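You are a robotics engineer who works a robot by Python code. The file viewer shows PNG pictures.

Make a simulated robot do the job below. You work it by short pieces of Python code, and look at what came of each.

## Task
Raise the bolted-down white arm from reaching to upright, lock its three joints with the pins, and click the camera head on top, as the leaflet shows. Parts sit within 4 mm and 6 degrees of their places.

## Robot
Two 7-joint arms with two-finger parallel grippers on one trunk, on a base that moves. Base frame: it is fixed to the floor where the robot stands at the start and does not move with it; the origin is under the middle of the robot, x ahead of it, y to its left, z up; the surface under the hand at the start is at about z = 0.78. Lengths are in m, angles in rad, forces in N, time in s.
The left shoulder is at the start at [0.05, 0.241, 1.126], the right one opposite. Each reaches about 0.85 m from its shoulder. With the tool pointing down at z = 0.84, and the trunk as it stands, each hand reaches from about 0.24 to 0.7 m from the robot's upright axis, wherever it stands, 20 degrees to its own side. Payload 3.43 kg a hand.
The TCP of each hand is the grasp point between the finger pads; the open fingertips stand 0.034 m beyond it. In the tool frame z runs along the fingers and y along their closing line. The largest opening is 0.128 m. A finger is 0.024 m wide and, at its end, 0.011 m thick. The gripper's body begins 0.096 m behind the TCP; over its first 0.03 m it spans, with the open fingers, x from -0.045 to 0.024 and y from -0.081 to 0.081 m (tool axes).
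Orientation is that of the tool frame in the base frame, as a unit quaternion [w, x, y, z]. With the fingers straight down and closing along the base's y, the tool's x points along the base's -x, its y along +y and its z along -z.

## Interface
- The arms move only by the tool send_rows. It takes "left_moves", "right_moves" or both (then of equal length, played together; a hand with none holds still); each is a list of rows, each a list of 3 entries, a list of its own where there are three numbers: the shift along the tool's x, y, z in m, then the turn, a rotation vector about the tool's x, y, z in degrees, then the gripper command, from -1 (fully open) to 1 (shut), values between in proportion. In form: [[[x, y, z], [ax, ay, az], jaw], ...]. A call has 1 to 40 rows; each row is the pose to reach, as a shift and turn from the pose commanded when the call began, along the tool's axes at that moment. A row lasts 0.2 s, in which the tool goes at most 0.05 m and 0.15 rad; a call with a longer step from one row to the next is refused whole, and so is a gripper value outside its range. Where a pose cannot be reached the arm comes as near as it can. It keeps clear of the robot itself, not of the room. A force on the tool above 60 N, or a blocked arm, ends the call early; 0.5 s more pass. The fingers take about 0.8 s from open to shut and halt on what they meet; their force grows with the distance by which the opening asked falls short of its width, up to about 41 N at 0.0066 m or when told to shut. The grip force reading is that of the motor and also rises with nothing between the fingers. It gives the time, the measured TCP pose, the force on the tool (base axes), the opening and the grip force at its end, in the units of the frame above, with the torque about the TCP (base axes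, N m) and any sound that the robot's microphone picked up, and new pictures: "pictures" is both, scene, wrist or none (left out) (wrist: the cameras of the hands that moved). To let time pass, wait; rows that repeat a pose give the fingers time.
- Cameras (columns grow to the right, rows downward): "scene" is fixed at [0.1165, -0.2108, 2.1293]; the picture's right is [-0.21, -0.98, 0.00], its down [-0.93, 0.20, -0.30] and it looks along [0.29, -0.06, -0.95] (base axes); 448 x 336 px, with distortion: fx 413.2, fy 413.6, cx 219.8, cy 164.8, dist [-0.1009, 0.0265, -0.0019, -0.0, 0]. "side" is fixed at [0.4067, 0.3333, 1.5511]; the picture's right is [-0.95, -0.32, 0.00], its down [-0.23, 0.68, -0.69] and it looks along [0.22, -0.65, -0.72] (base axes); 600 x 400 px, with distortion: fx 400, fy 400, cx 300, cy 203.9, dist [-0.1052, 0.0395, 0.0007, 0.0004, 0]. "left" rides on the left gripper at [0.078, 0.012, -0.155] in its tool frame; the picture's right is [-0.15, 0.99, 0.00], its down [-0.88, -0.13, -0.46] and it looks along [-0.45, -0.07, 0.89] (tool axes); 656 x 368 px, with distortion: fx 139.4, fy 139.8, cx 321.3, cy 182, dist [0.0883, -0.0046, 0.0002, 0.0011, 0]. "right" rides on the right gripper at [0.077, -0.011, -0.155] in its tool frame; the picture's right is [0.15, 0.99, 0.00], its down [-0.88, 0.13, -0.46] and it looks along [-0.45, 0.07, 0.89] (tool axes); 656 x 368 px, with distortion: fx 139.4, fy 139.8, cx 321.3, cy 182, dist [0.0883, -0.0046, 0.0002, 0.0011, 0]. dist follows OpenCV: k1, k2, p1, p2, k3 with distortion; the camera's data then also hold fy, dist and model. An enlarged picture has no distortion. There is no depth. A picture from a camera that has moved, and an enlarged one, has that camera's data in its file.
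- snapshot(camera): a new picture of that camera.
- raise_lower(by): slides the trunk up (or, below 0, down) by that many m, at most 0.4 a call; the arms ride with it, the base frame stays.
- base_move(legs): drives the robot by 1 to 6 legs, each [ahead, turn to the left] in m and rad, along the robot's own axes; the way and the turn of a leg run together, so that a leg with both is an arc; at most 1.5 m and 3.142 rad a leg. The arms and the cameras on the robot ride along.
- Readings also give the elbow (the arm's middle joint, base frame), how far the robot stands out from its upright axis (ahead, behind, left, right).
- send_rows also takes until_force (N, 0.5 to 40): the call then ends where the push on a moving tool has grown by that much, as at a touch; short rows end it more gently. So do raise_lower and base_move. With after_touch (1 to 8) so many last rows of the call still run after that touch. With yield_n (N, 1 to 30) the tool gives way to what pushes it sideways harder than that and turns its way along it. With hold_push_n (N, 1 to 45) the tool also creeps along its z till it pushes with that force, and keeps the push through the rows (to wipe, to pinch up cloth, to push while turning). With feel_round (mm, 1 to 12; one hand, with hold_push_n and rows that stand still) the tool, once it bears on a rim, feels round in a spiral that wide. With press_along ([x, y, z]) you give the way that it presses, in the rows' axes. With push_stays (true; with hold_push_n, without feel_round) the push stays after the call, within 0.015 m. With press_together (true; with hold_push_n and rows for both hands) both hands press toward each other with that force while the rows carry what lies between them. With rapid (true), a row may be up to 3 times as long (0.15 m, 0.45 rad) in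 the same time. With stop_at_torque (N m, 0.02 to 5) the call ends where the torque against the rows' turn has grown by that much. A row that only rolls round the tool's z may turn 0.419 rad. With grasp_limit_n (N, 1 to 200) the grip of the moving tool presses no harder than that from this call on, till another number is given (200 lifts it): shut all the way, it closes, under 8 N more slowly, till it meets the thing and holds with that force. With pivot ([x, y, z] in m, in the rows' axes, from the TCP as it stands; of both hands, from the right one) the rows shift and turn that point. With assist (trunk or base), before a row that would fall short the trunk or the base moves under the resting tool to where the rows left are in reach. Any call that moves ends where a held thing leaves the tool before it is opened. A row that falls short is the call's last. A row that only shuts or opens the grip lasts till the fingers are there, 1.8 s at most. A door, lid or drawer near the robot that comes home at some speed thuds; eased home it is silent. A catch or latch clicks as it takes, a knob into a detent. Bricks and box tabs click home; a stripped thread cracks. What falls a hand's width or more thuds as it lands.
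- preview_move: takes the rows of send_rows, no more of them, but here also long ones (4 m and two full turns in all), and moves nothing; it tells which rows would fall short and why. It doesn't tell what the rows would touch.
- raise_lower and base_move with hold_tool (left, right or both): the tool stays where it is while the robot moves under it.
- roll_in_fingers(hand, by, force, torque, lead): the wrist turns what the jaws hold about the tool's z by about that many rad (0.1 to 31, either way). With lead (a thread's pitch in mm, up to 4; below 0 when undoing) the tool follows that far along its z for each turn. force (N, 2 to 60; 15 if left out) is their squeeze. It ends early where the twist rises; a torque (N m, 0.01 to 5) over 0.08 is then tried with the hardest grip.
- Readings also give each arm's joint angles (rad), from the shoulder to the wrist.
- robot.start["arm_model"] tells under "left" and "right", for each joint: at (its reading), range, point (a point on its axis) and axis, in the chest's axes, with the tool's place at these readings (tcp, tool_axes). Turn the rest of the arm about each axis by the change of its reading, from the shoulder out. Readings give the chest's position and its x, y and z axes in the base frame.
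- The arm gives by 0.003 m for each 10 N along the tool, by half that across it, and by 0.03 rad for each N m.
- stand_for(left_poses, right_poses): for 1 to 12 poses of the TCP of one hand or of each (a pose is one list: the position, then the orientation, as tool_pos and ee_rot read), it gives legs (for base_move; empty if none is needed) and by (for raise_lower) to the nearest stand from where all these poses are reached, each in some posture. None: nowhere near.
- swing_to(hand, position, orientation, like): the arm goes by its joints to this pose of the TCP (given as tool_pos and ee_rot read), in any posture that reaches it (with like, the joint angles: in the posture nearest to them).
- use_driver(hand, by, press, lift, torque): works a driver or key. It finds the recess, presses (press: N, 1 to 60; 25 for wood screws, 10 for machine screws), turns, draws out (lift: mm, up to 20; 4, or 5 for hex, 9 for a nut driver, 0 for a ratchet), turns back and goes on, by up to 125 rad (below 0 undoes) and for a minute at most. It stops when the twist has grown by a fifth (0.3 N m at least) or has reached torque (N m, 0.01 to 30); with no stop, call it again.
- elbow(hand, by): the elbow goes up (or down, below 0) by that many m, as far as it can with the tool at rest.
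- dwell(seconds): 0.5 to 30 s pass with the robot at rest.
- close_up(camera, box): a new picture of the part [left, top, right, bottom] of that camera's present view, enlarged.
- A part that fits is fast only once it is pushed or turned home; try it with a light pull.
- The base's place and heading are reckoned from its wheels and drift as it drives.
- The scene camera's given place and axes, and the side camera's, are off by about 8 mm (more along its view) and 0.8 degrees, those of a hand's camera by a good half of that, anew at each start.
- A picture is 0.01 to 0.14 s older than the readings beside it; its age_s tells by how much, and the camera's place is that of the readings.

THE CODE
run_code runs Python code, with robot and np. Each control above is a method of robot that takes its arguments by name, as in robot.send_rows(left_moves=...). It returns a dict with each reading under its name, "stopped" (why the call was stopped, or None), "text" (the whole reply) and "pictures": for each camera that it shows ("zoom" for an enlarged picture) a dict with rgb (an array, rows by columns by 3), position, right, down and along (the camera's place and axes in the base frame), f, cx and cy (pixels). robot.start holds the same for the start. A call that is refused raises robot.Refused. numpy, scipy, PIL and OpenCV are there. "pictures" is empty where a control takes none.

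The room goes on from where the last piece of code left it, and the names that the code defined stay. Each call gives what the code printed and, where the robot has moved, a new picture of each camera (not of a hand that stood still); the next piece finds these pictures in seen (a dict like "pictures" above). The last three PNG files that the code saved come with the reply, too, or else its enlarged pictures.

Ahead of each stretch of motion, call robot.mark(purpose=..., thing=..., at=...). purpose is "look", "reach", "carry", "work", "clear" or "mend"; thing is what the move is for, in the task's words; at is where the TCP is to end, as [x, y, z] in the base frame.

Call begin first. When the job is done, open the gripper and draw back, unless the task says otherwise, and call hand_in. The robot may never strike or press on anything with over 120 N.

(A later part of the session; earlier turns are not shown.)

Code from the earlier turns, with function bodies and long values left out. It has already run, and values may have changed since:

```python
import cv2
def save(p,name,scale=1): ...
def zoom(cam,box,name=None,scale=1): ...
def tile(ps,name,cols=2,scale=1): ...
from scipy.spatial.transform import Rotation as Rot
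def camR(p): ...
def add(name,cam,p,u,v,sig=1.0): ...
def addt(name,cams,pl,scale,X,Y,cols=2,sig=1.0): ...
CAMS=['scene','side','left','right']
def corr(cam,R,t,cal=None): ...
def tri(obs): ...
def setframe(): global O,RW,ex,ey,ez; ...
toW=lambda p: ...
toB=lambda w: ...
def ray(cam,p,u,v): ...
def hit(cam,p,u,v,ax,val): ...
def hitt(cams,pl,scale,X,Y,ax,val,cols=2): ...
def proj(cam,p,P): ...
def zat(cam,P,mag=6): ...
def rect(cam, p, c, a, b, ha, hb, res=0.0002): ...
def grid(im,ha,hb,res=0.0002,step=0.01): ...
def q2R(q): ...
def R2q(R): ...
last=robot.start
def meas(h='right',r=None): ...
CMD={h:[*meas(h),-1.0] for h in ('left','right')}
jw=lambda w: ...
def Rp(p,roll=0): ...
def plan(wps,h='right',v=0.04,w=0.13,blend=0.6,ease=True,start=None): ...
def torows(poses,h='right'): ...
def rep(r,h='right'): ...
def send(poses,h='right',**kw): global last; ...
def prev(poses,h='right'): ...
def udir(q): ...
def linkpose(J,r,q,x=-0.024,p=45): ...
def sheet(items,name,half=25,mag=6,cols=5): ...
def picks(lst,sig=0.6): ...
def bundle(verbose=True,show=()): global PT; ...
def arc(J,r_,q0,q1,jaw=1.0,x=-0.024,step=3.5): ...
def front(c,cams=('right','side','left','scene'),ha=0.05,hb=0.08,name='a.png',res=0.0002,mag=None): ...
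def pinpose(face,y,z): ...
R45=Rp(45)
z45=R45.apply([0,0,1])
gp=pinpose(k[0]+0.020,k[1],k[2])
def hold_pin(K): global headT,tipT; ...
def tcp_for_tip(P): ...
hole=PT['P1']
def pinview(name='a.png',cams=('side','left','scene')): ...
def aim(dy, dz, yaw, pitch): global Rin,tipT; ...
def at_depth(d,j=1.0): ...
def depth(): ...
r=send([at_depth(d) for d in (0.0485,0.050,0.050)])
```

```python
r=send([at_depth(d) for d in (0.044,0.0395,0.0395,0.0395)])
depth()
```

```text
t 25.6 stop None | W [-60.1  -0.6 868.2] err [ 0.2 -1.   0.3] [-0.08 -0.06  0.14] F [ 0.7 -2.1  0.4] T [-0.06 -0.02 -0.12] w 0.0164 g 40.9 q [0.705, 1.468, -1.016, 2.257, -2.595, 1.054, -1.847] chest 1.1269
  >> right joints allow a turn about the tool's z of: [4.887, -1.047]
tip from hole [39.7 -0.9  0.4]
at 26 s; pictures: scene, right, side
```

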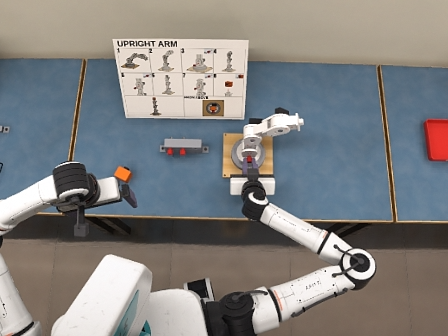

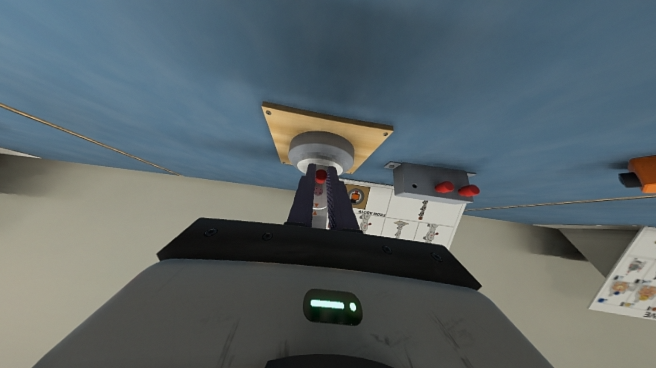

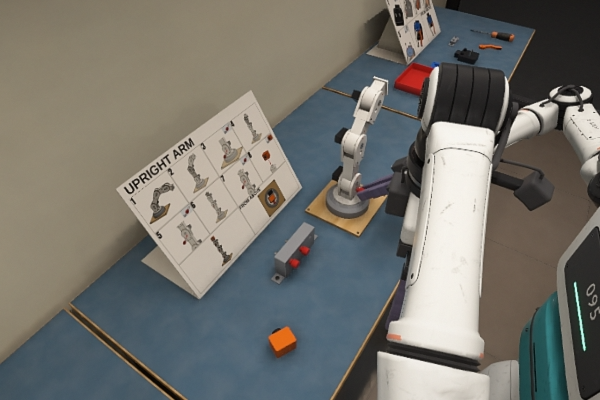

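```python
r=send([at_depth(d) for d in (0.043,0.047,0.051,0.055,0.057)],until_force=32)
depth();pinview()
```

```text
t 26.9 stop None | W [-56.2   0.9 867.8] err [-13.4   0.5  -0.1] [-0.2   1.06 -0.22] F [-24.5  -4.8   5.1] T [-0.09  0.37 -0.2 ] w 0.0163 g 40.9 q [0.723, 1.442, -1.007, 2.22, -2.546, 1.068, -1.895] chest 1.1269
  >> right joints allow a turn about the tool's z of: [5.934, -1.047]
tip from hole [43.2  0.1 -1.6]
tip by kinematics [ 23.2724   0.0962 849.6522]
side up is [-0.     -0.7179  0.6961]
left up is [-0.     -0.7747  0.6323]
scene up is [-0.     -0.9976  0.069 ]
at 27 s; pictures: scene, right, side, a.png
```

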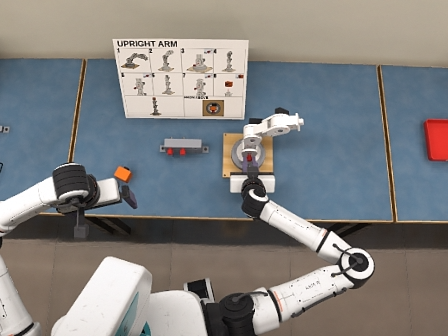

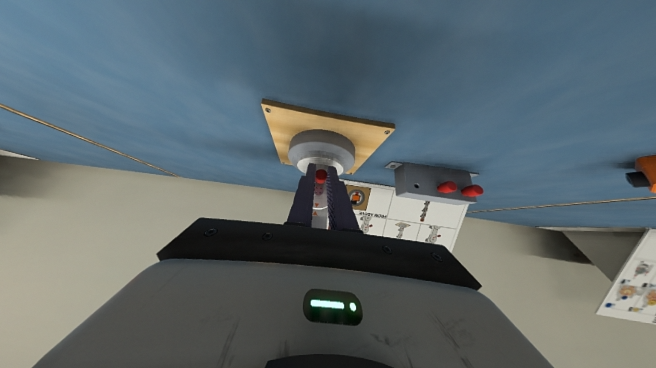

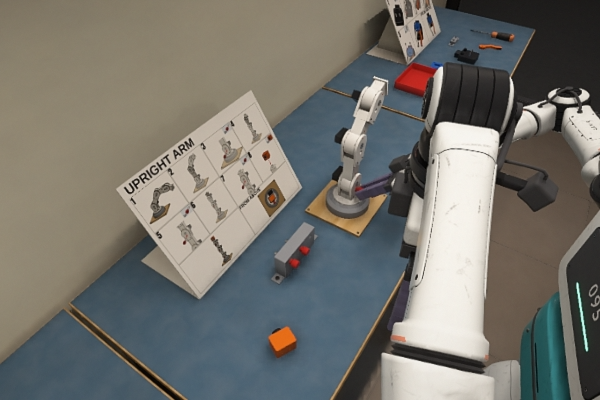

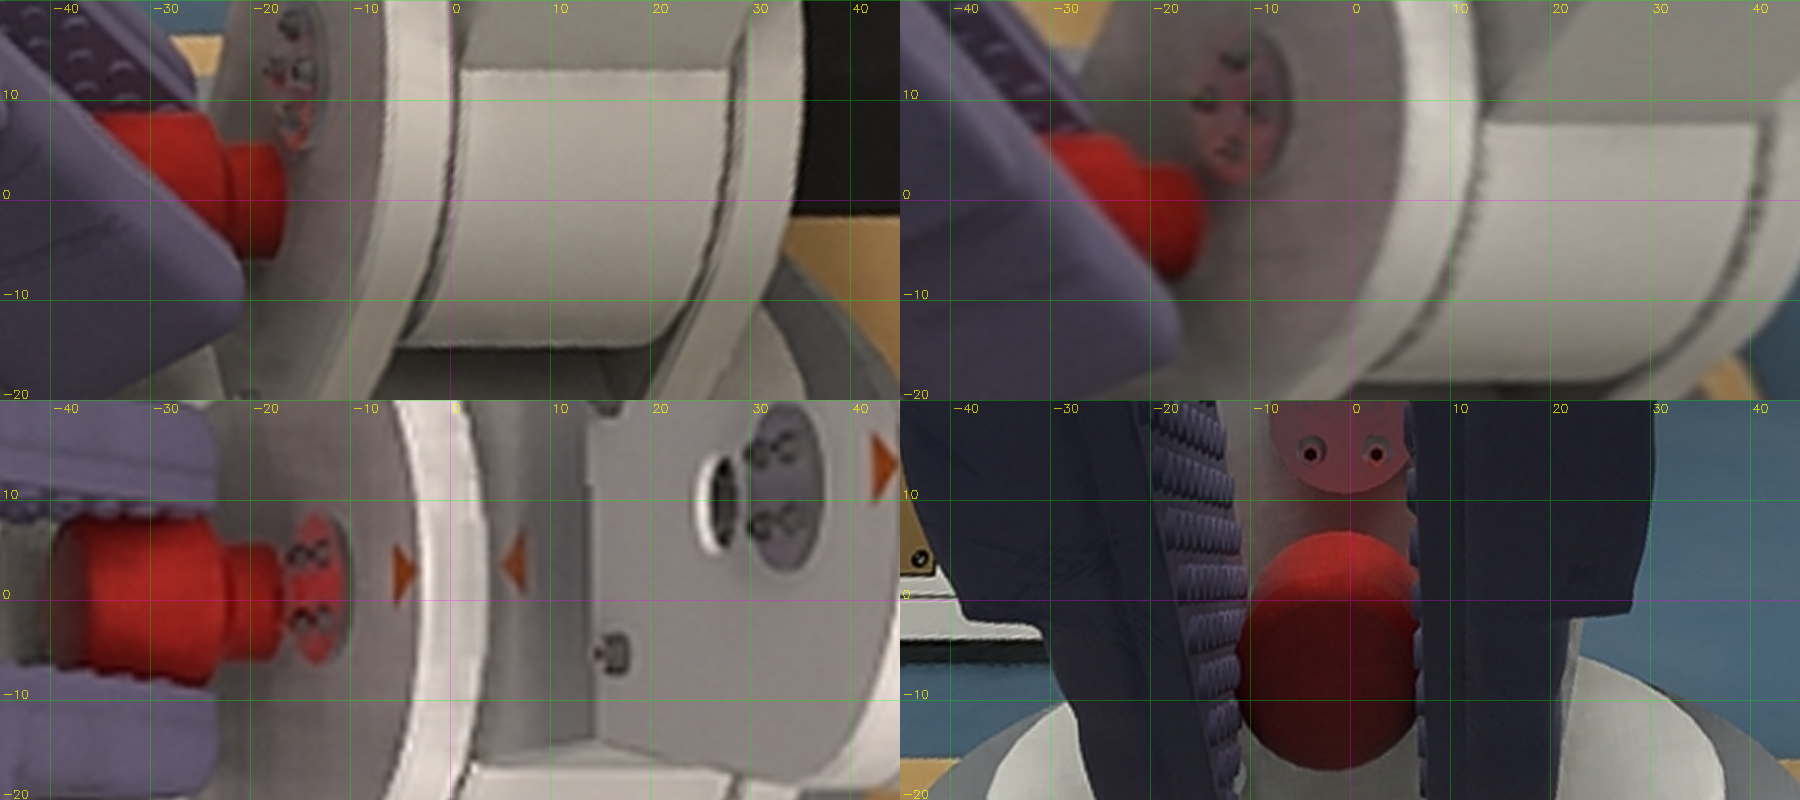

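```python
robot.mark(purpose='clear',thing='first pin',at=toB([-0.078,0,0.895]).tolist())
r=send([at_depth(0.0445),at_depth(0.0445,jw(0.036))])
J2=toB([0,-0.0005,0.9892]);g2=linkpose(J2,0.084,42.3)
pre=g2[0]-0.055*g2[1].apply([0,0,1])
robot.mark(purpose='reach',thing='middle link of the white arm',at=g2[0].tolist())
pl=plan([(toB([-0.078,0,0.895]),R45,jw(0.05),0.03),(toB([-0.08,-0.04,1.02]),Rp(45,25),jw(0.076)),(pre,g2[1],jw(0.076)),(*g2,jw(0.076),0.025)],blend=0.4)
prev(pl)
r=send(pl)
front(toB([-0.02,-0.03,1.02]),ha=0.07,hb=0.09,res=0.0003)
save(zat('side',PT['P1']),'b.png')
```

```text
t 27.9 stop None | W [-56.    1.4 867.3] err [-0.8  1.  -0.6] [0.17 0.02 0.13] F [-0.   0.5 -0.1] T [-0.    0.01 -0.03] w 0.0359 g 0.0 q [0.705, 1.457, -1.011, 2.241, -2.585, 1.049, -1.861] chest 1.1262
  >> right joints allow a turn about the tool's z of: [5.934, -1.047]
every row is in reach
t 30.5 stop None | W [ -23.2  -57.1 1053.4] err [ 0.8 -0.1  2.1] [-0.22  0.26  0.02] F [0.1 0.8 0.3] T [ 0.   -0.01  0.01] w 0.076 g 0.0 q [1.044, 1.81, -0.977, 1.913, -1.136, 0.62, -2.585] chest 1.1257
  >> right joints allow a turn about the tool's z of: [6.283, -0.349]
at 30 s; pictures: scene, right, side, a.png, b.png
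```

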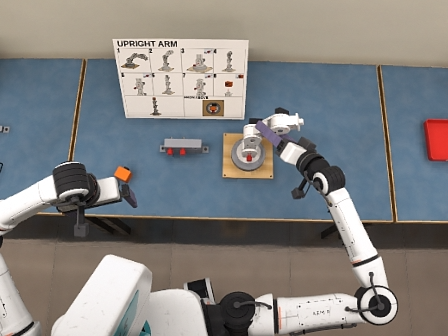

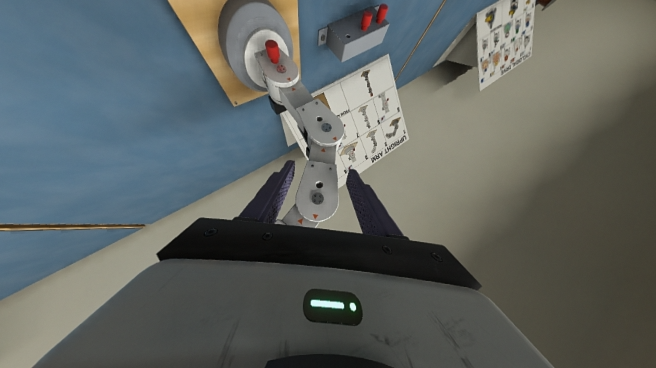

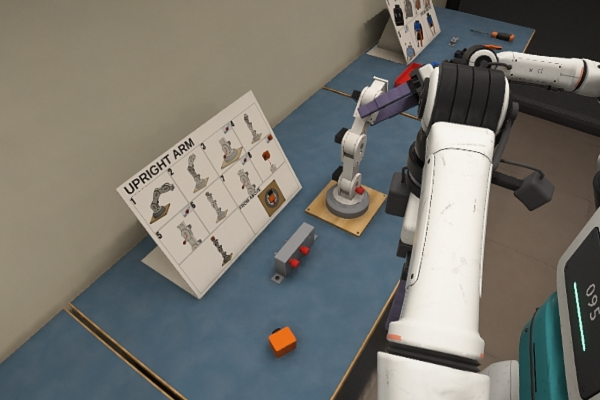

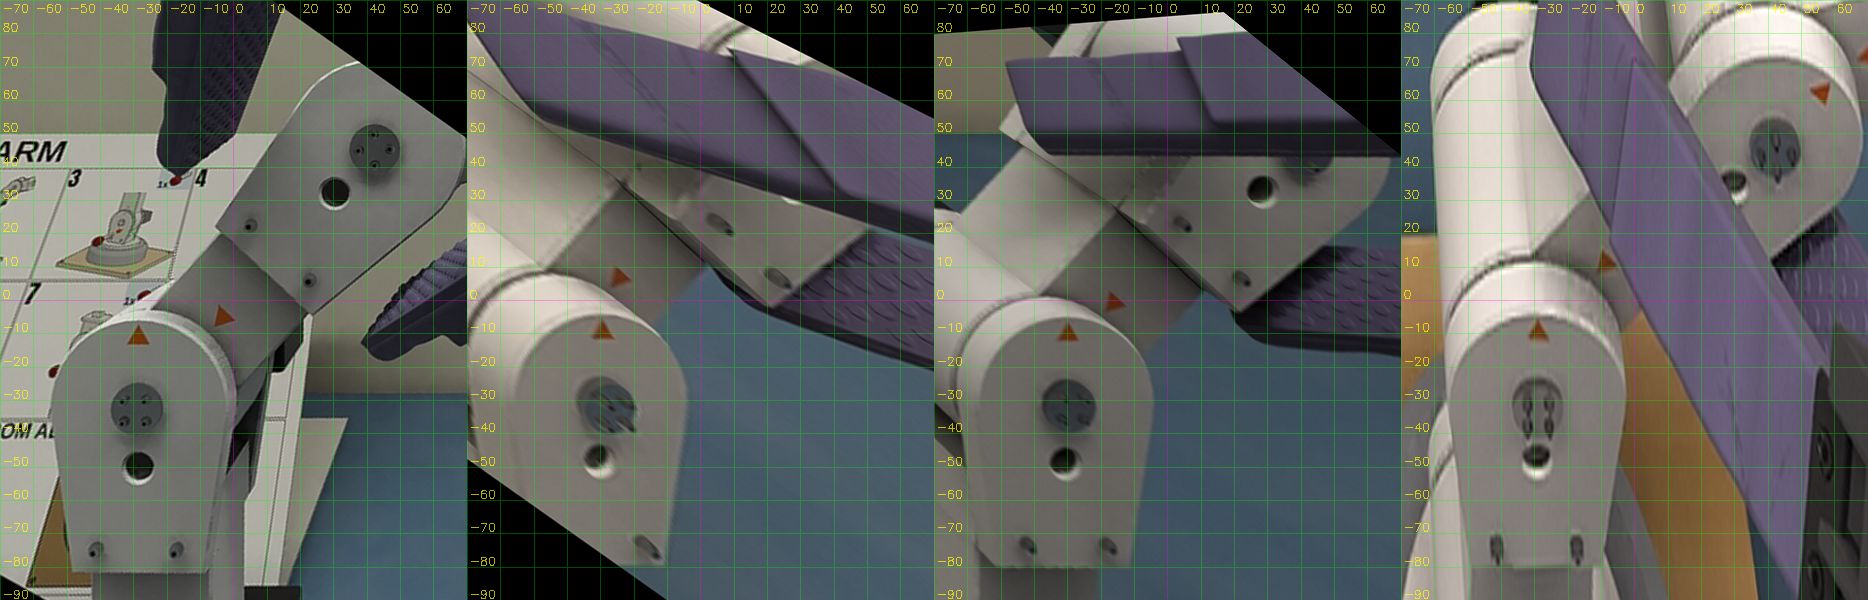

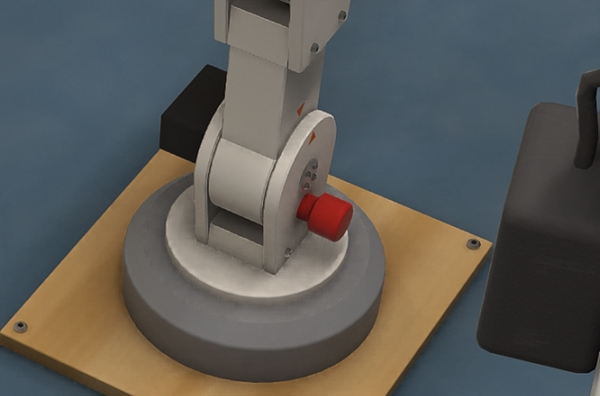

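```python
r=send([(*g2,1.0)],grasp_limit_n=25)
a=arc(J2,0.084,42.3,-1.0,step=4)
robot.mark(purpose='work',thing='middle link of the white arm',at=a[-1][0].tolist())
r=send(a,until_force=22)
def marks(zs=(0.8902,1.0102,1.1152),cams=CAMS,x=-0.02):
    for cam in cams:
        out=[]
        for z in zs:
            c=toB([x,0,z]);im=rect(cam,zat(cam,c),c,-ey,ez,0.016,0.007,0.0001).astype(float)
            m=((im[...,0]>1.35*im[...,1])&(im[...,1]>1.15*im[...,2])&(im[...,0]>60)).astype(np.uint8)
            n,l,st,ce=cv2.connectedComponentsWithStats(m)
            if n>1:
                k=1+np.argmax(st[1:,4]);out.append('y %.1f z %.1f (%d)'%(16-ce[k,0]/10,z*1000+7-ce[k,1]/10,st[k,4]))
            else: out.append('-')
        print(cam,out)
marks();front(toB([-0.02,0,1.045]),ha=0.04,hb=0.095)
```

```text
t 31.8 stop None | W [ -23.1  -57.4 1052.9] err [ 0.9 -0.4  1.6] [-0.19  0.3  -0.08] F [-0.7 -2.  -0.7] T [-0.02 -0.    0.02] w 0.052 g 22.8 q [1.044, 1.808, -0.977, 1.913, -1.136, 0.62, -2.585] chest 1.1257
  >> right joints allow a turn about the tool's z of: [6.283, -0.349]
t 35.0 stop None | W [ -22.3   -0.1 1073.8] err [ 1.7 -1.   0.6] [ 0.32 -0.15 -0.7 ] F [ 3.1 -3.   1.5] T [ 0.2   0.02 -0.18] w 0.0517 g 22.4 q [1.155, 1.269, -0.679, 2.098, -2.096, 1.606, -2.262] chest 1.1257
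  >> right joints allow a turn about the tool's z of: [5.585, -0.698]
scene ['-', '-', 'y -1.6 z 1115.8 (2303)']
side ['y -0.1 z 890.3 (2178)', 'y 3.1 z 1010.2 (1973)', 'y -1.2 z 1115.1 (2266)']
left ['y 0.9 z 890.2 (1918)', 'y 3.7 z 1009.8 (1908)', 'y -1.2 z 1114.4 (2153)']
right ['y 1.1 z 890.6 (2090)', 'y 4.5 z 1011.0 (2061)', 'y 0.1 z 1116.5 (2130)']
at 35 s; pictures: scene, right, side, a.png
```

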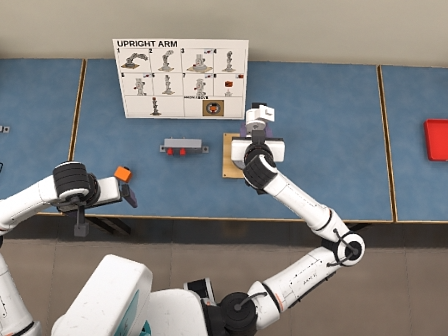

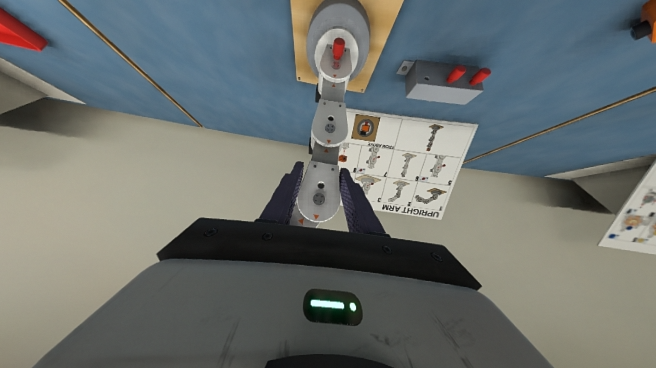

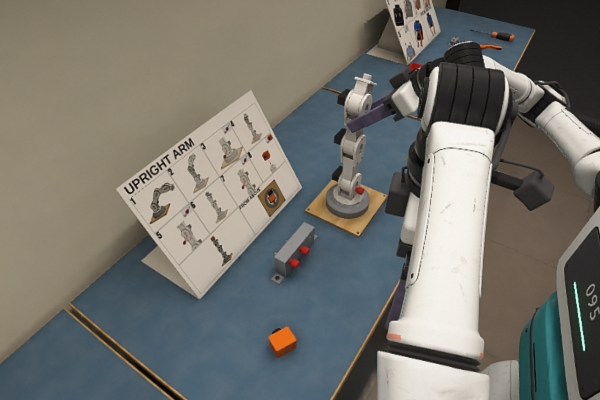

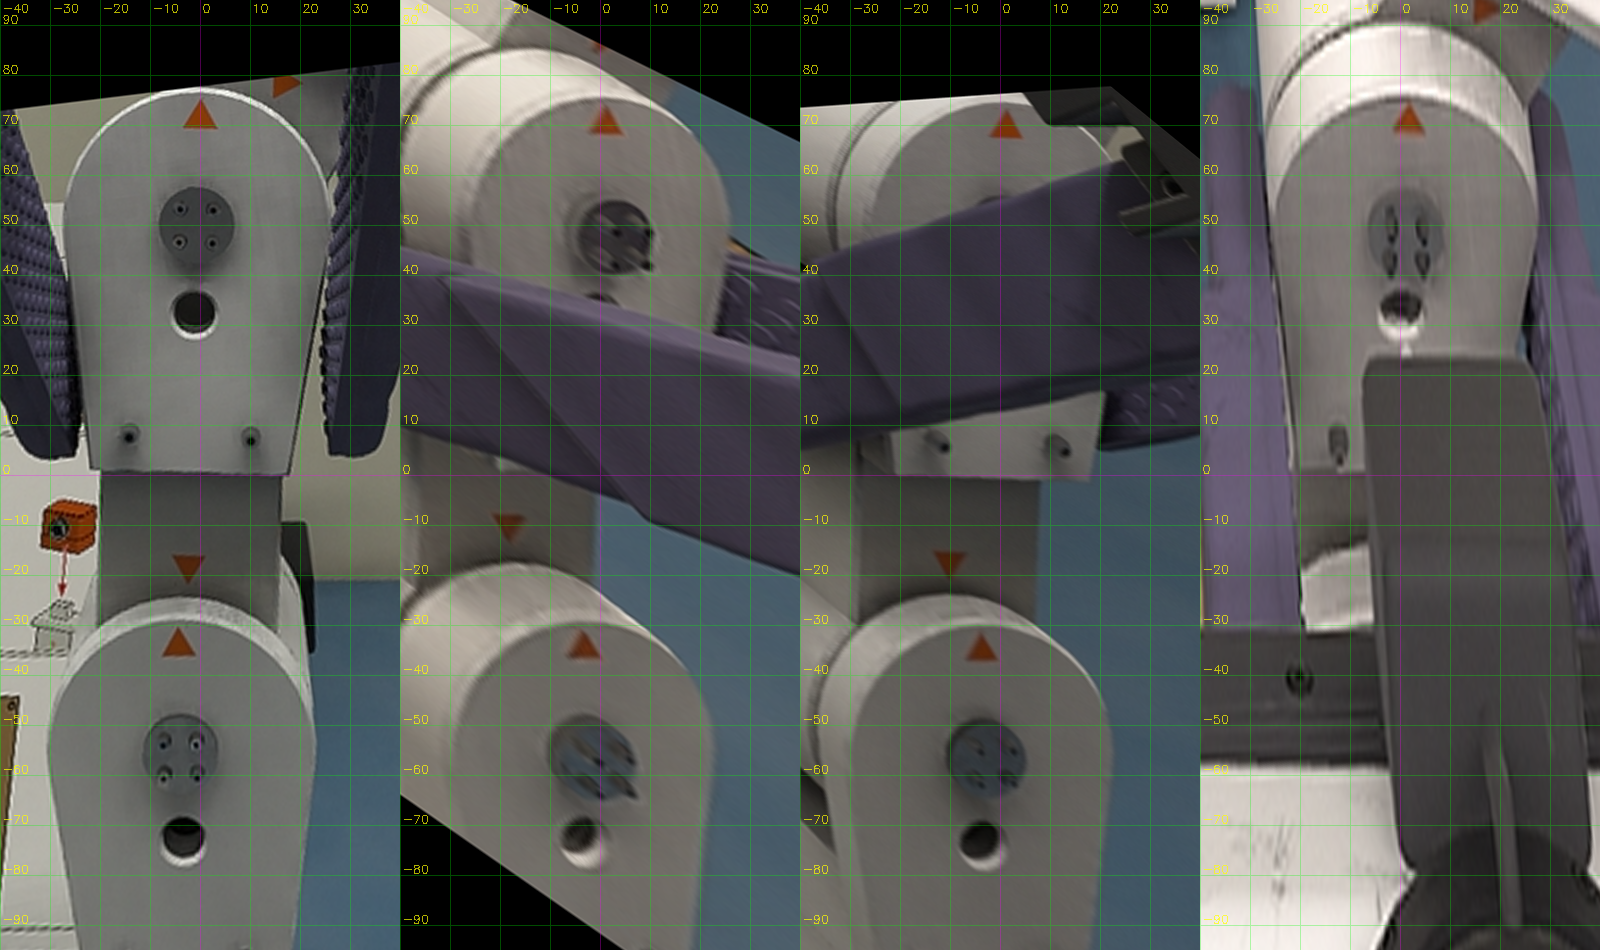

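```python
def turn_about(J,deg,n=3,base=None):
    p,R,j=base or CMD['right'];out=[]
    for k in np.arange(1,n+1)/n:
        Q=Rot.from_rotvec(ex*np.radians(deg*k));out.append((J+Q.apply(p-J),Q*R,j))
    return out
r=send(turn_about(J2,-2.9),until_force=15)
marks()
```

```text
t 35.9 stop None | W [ -23.6    4.2 1073.7] err [ 0.4 -1.   0.7] [ 0.52 -0.03 -0.57] F [ 3.1 -2.7  2.7] T [ 0.14 -0.04 -0.14] w 0.0517 g 22.0 q [1.178, 1.23, -0.702, 2.101, -2.138, 1.662, -2.274] chest 1.1257
  >> right joints allow a turn about the tool's z of: [5.585, -0.698]
scene ['y 15.4 z 886.0 (2)', '-', 'y 4.3 z 1115.8 (2347)']
side ['y -0.1 z 890.3 (2197)', 'y 3.2 z 1010.2 (1980)', 'y 4.6 z 1115.1 (2264)']
left ['y 1.5 z 890.5 (1924)', 'y 4.4 z 1010.0 (1873)', 'y 5.1 z 1114.4 (2074)']
right ['y -0.1 z 891.2 (2077)', 'y 3.5 z 1010.9 (2034)', 'y 5.1 z 1115.6 (2086)']
at 36 s; pictures: scene, right, side, 319_zoom.png, 321_zoom.png, 323_zoom.png
```

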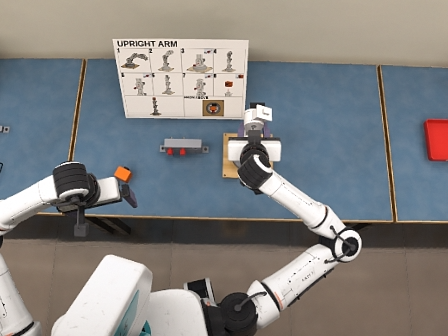

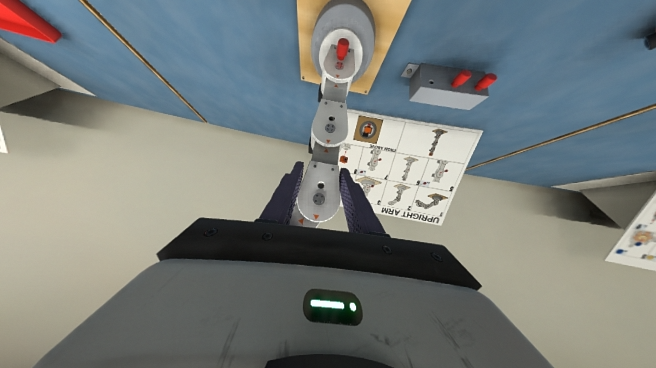

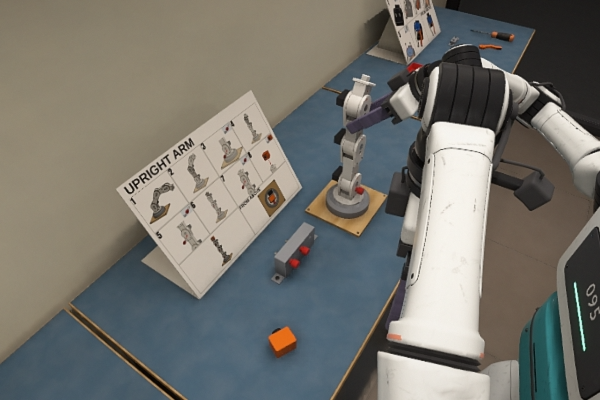

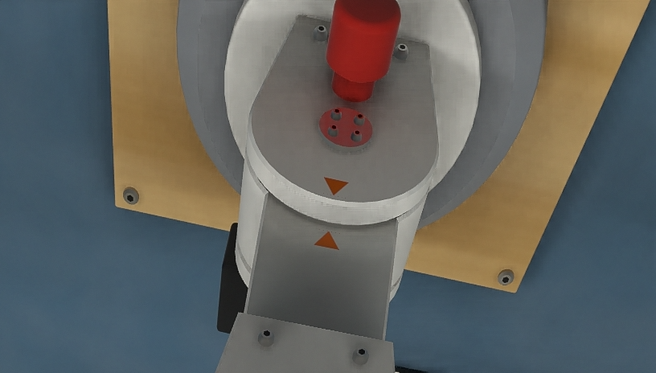

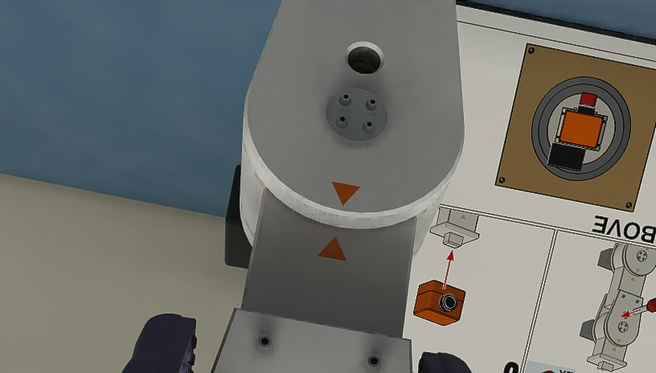

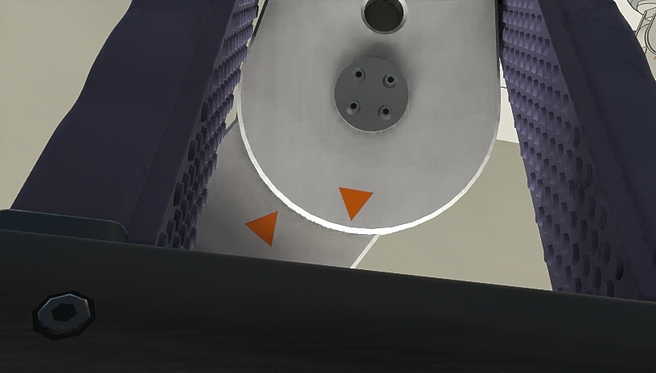

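```python
J1=toB([0,0,0.8692])
r=send(turn_about(J1,1.65),until_force=15)
marks();save(zat('right',PT['T2au']),'a.png')
```

```text
t 37.0 stop None | W [ -23.9    1.1 1074.9] err [0.1 1.7 1.8] [-0.03 -0.1  -0.48] F [2.9 3.6 3.1] T [ 0.   -0.02 -0.36] w 0.0517 g 22.2 q [1.166, 1.253, -0.689, 2.101, -2.119, 1.632, -2.269] chest 1.1257
  >> right joints allow a turn about the tool's z of: [5.585, -0.698]
scene ['-', '-', 'y 1.9 z 1115.8 (2344)']
side ['y -0.1 z 890.3 (2187)', 'y 2.9 z 1010.2 (1972)', 'y 2.3 z 1115.1 (2261)']
left ['y -0.3 z 889.5 (1923)', 'y 2.6 z 1009.3 (1895)', 'y 1.8 z 1114.2 (2130)']
right ['y 0.9 z 888.4 (2103)', 'y 3.7 z 1009.5 (2076)', 'y 2.8 z 1115.3 (2114)']
at 37 s; pictures: scene, side, a.png
```

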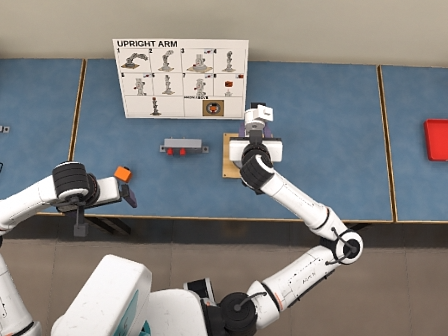

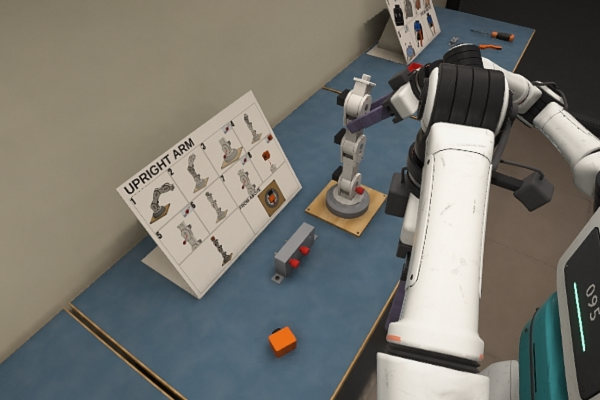

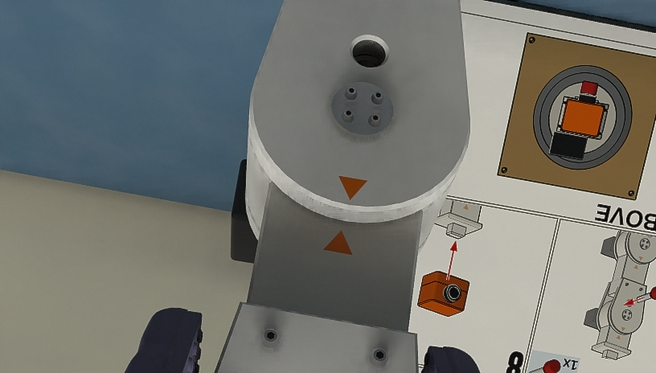

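```python
robot.mark(purpose='clear',thing='middle link of the white arm',at=toB([-0.078,0.002,1.074]).tolist())
k=toW(PT['K2']);gp=pinpose(k[0]+0.020,k[1],k[2])
path=[(toB([-0.078,0.002,1.074]),R45,jw(0.068)),(toB([-0.088,0.06,1.01]),R45,jw(0.05)),(gp-0.035*z45,R45,jw(0.03)),(gp,R45,jw(0.03),0.015)]
r=send([(toB([-0.024,0.0015,1.074]),Rp(45,-1),jw(0.068))])
pl=plan(path,blend=0.35);prev(pl)
marks(cams=('side','scene'));save(zat('right',PT['T2au']),'a.png')
print(last['left_tool_pos'],toW(last['left_tool_pos']),toW(gp-0.236*z45))
```

```text
t 37.8 stop None | W [ -25.5    0.5 1071.9] err [-1.5 -1.  -2.1] [-0.2   0.2  -0.15] F [0.1 0.  0.3] T [ 0.03 -0.02  0.  ] w 0.0679 g 0.1 q [1.157, 1.265, -0.681, 2.1, -2.094, 1.611, -2.271] chest 1.1257
  >> right joints allow a turn about the tool's z of: [5.585, -0.698]
every row is in reach
side ['y -0.1 z 890.3 (2185)', 'y 2.7 z 1010.2 (2003)', 'y 1.9 z 1115.1 (2141)']
scene ['-', '-', 'y 1.5 z 1115.9 (2223)']
[0.3716, 0.0193, 1.1438] [-0.2592  0.3736  1.1438] [-0.1974  0.2202  1.0115]
at 38 s; pictures: scene, right, side, a.png
```

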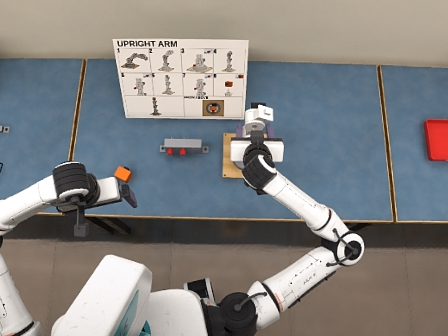

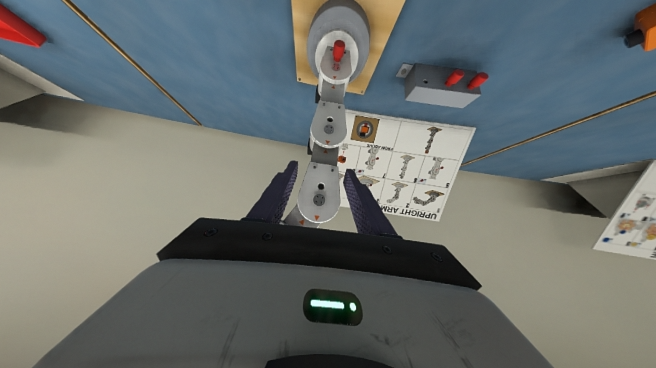

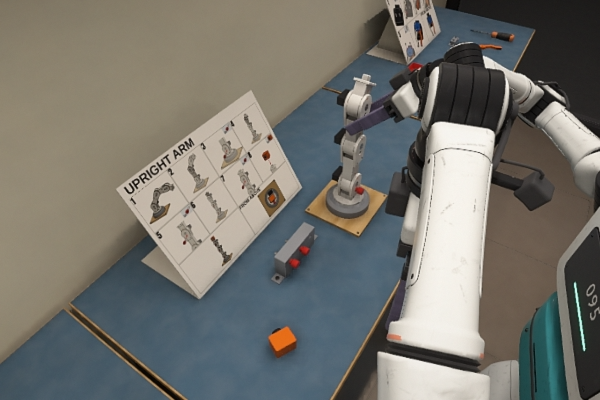

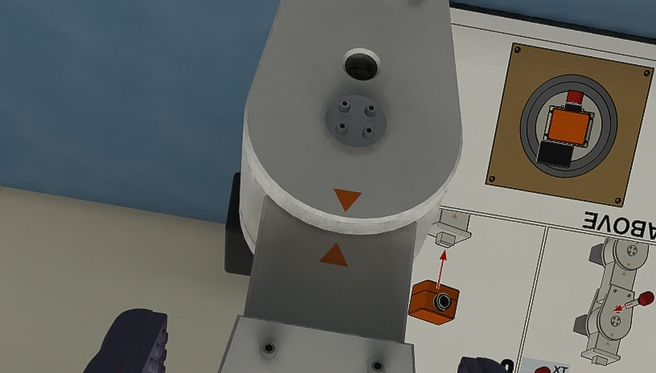

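```python
robot.mark(purpose='reach',thing='second pin',at=gp.tolist())
r=send(pl+[pl[-1]])
err=(meas()[0]-gp)@RW
if abs(err[1])<0.0012 and np.abs(err).max()<0.003 and not r['stopped']:
    r=send([(gp,R45,1.0)],grasp_limit_n=200)
tile([zat(c,PT['K2']) for c in ('side','right')],'a.png',2,1.2)
```

```text
t 41.1 stop None | W [-31.6 218.3 844.2] err [-1.1 -1.9 -0.5] [0.22 0.12 0.06] F [-0.8  0.3 -0.9] T [ 0.01 -0.01  0.02] w 0.0295 g 0.0 q [1.023, 0.675, -1.304, 1.955, -2.77, 1.532, -1.703] chest 1.1259
  >> right joints allow a turn about the tool's z of: [4.712, -2.094]
at 41 s; pictures: scene, right, side, a.png
```

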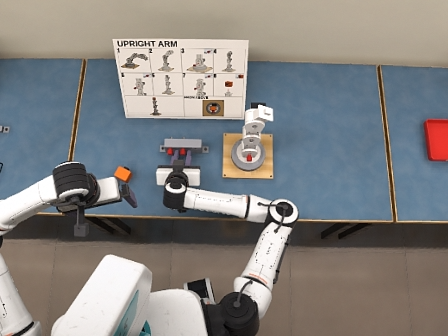

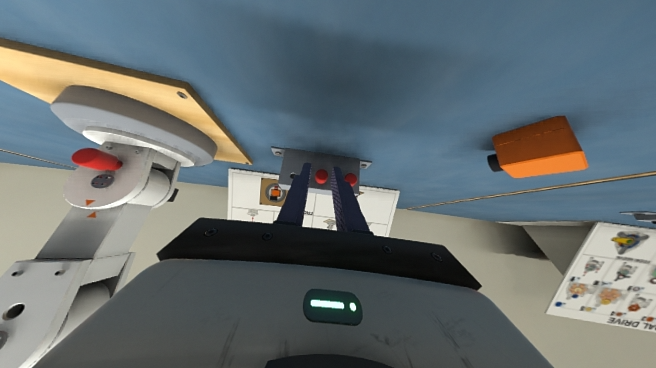

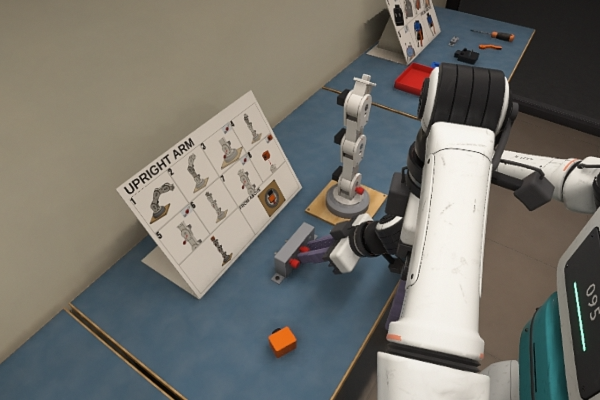

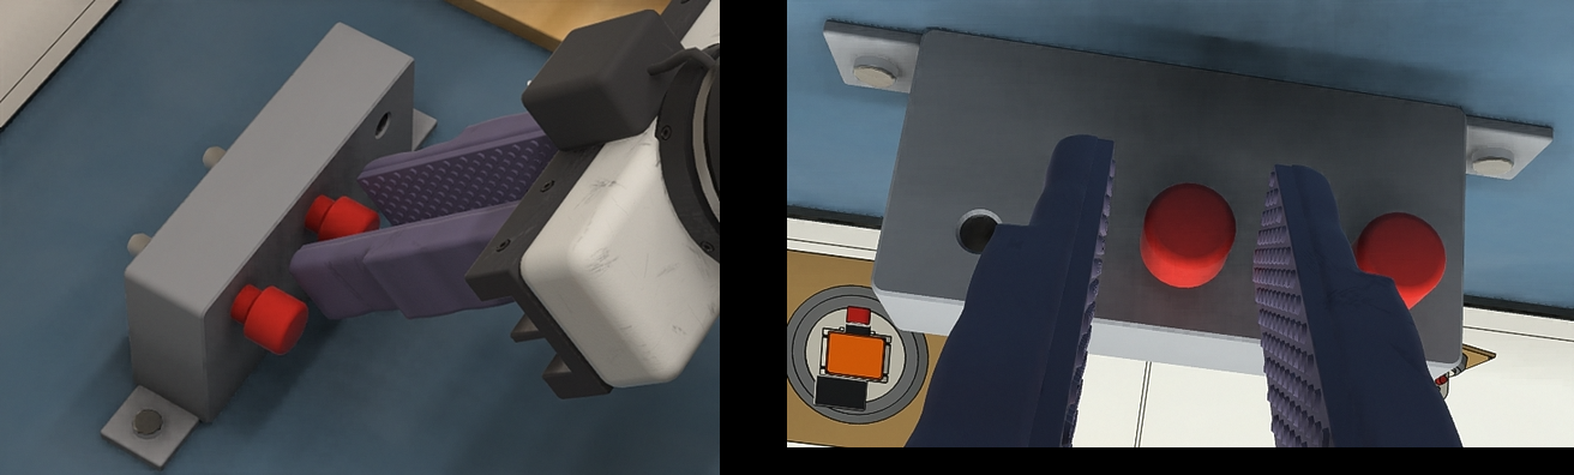

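```python
r=send([(gp,R45,1.0)],grasp_limit_n=200)
hold_pin('K2');tipT[1]=-0.0015
hole=toB([-0.02,0.002,0.9712])
robot.mark(purpose='carry',thing='second pin',at=tcp_for_tip(hole+0.043*ex).tolist())
r=send(plan([(gp-0.048*ex,R45,1.0)],v=0.01),until_force=20)
if not r['stopped']:
    pi=tcp_for_tip(hole-0.005*ex)
    r=send(plan([(gp-0.064*ex+0.008*ez,R45,1.0),(pi-0.008*ex+0.045*ey-0.015*ez,R45,1.0),(pi,R45,1.0)],blend=0.3)+[(pi,R45,1.0)])
pinview()
```

```text
t 41.8 stop None | W [-31.2 221.4 844.6] err [-0.7  1.1 -0.1] [0.28 0.28 0.47] F [0.1 3.  0.5] T [0.03 0.01 0.15] w 0.0159 g 41.2 q [1.023, 0.677, -1.304, 1.957, -2.77, 1.529, -1.705] chest 1.1259
  >> right joints allow a turn about the tool's z of: [4.712, -2.094]
head,tip in tool [ 1.4357 -1.3584 23.8098] [-43.3248  -1.8732  68.1408]
t 44.3 stop None | W [-79.  221.9 845.3] err [-0.5  1.7  0.6] [0.12 0.1  0.02] F [-0.2 -0.  -0.2] T [-0.02  0.   -0.01] w 0.0157 g 41.1 q [1.045, 0.688, -1.396, 2.108, -2.787, 1.646, -1.576] chest 1.1263
  >> right joints allow a turn about the tool's z of: [4.712, -2.269]
t 46.7 stop None | W [-103.2    5.   990.6] err [0.6 1.5 1.9] [ 0.01  0.09 -0.03] F [ 0.3 -0.9 -0.8] T [0.01 0.   0.  ] w 0.0157 g 41.4 q [1.272, 1.595, -1.134, 2.459, -2.173, 1.316, -1.958] chest 1.1259
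  >> right joints allow a turn about the tool's z of: [4.887, -1.047]
tip by kinematics [-24.4585   3.4821 972.9276]
side up is [-0.     -0.6516  0.7586]
left up is [-0.     -0.6711  0.7414]
scene up is [-0.     -0.9972  0.0744]
at 47 s; pictures: scene, right, side, a.png
```

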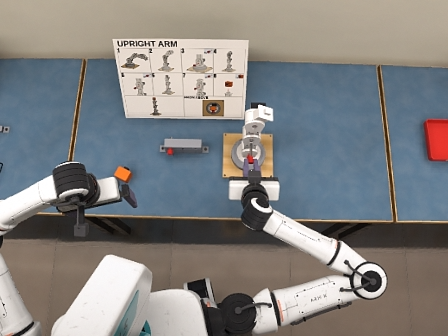

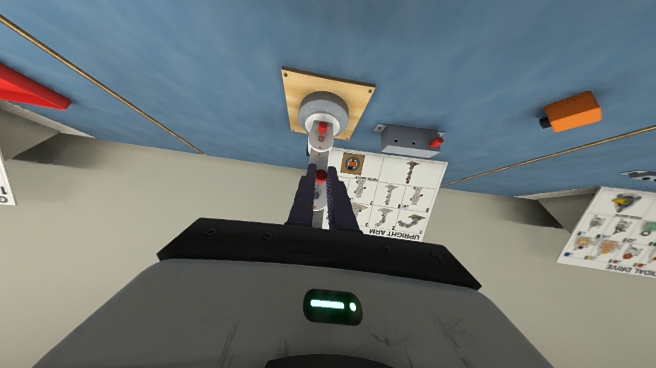

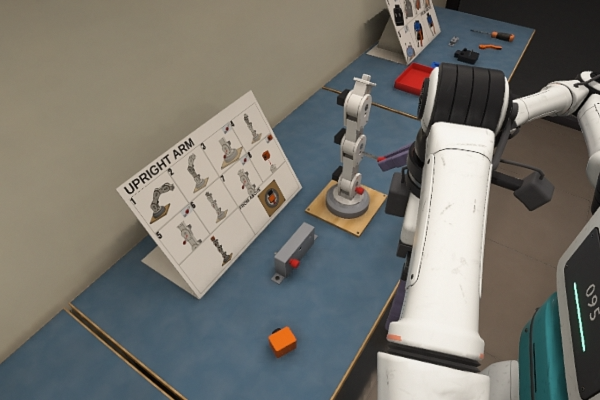

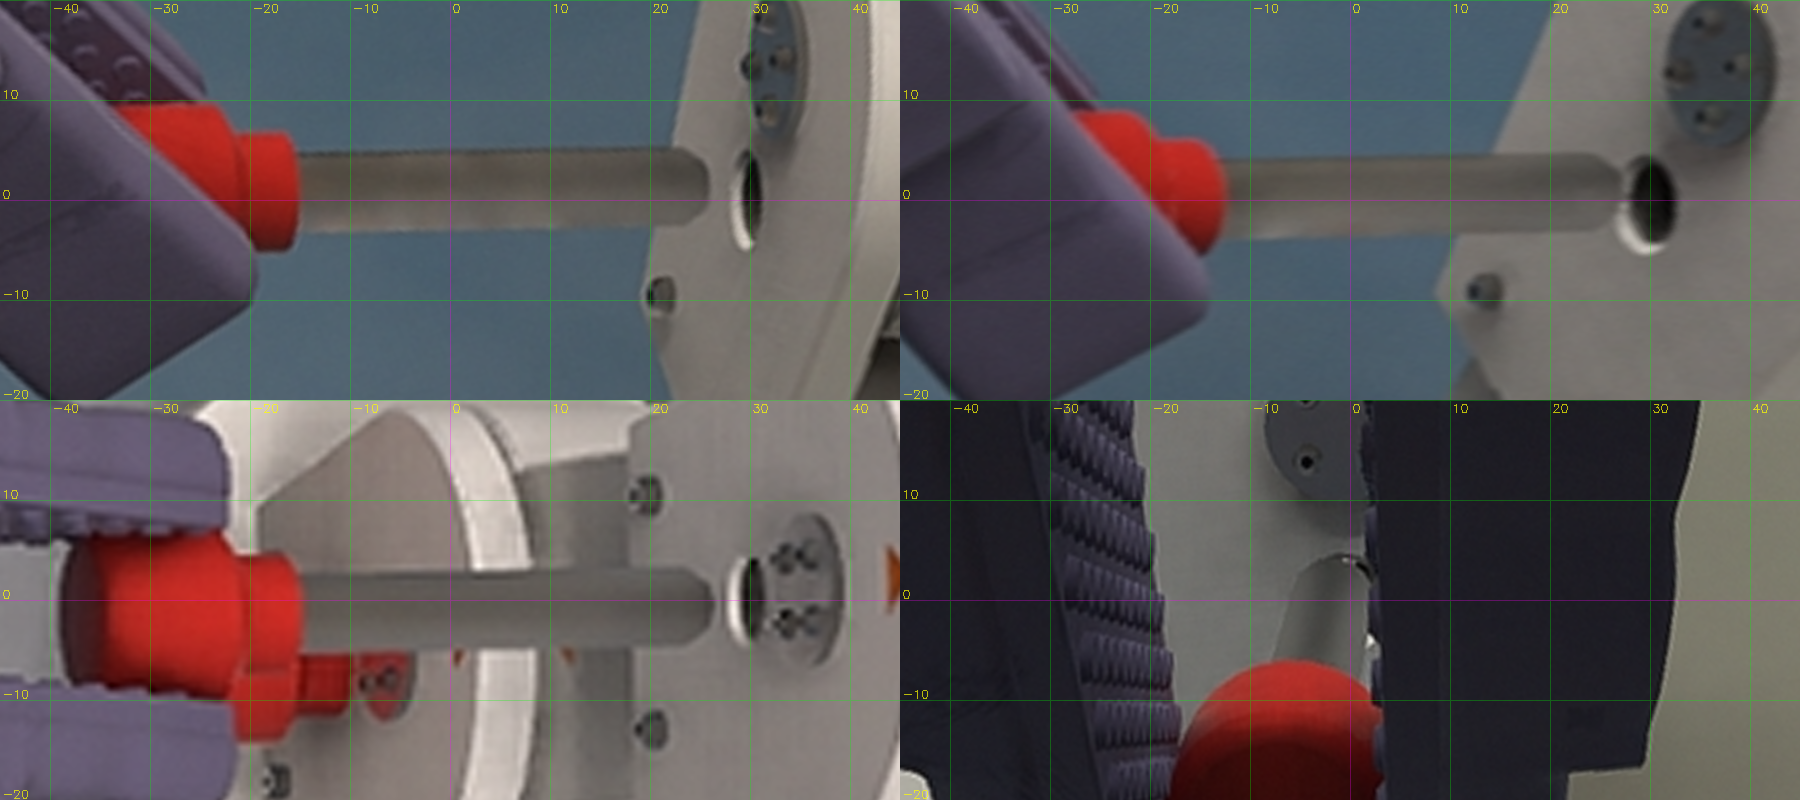

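```python
e0=meas()[0]-CMD['right'][0];e0-=ex*(e0@ex)
aim(0.0007,0.0024,-0.9,0.2)
def ins(ds,off): return [(at_depth(d)[0]+off,Rin,1.0) for d in ds]
robot.mark(purpose='work',thing='second pin',at=at_depth(0.042)[0].tolist())
r=send(ins((-0.0035,-0.002,0.0,0.002,0.004,0.006,0.008,0.011),-0.5*e0)+ins((0.015,0.02,0.025,0.03,0.034,0.038,0.042,0.045,0.048),-0.3*e0),until_force=14)
depth();marks(cams=('side','scene'));pinview()
```

```text
t 50.4 stop None | W [-56.6   2.3 988.5] err [-5.8 -0.3  0.6] [-0.05  0.61 -0.12] F [-12.   -1.4   2.2] T [ 0.01  0.16 -0.07] w 0.0161 g 41.0 q [1.26, 1.485, -1.126, 2.271, -2.164, 1.292, -2.07] chest 1.1244
  >> right joints allow a turn about the tool's z of: [5.061, -0.873]
tip from hole [42.  -0.9 -0.8]
side ['y -0.1 z 890.3 (2251)', 'y 2.7 z 1010.2 (2275)', 'y 2.0 z 1115.1 (2071)']
scene ['y -0.4 z 890.3 (1888)', 'y 2.5 z 1010.5 (2396)', 'y 1.6 z 1115.9 (2151)']
tip by kinematics [ 21.9863   1.0775 970.3882]
side up is [-0.     -0.6516  0.7586]
left up is [ 0.     -0.6731  0.7396]
scene up is [-0.     -0.9972  0.0744]
at 50 s; pictures: scene, right, side, a.png
```

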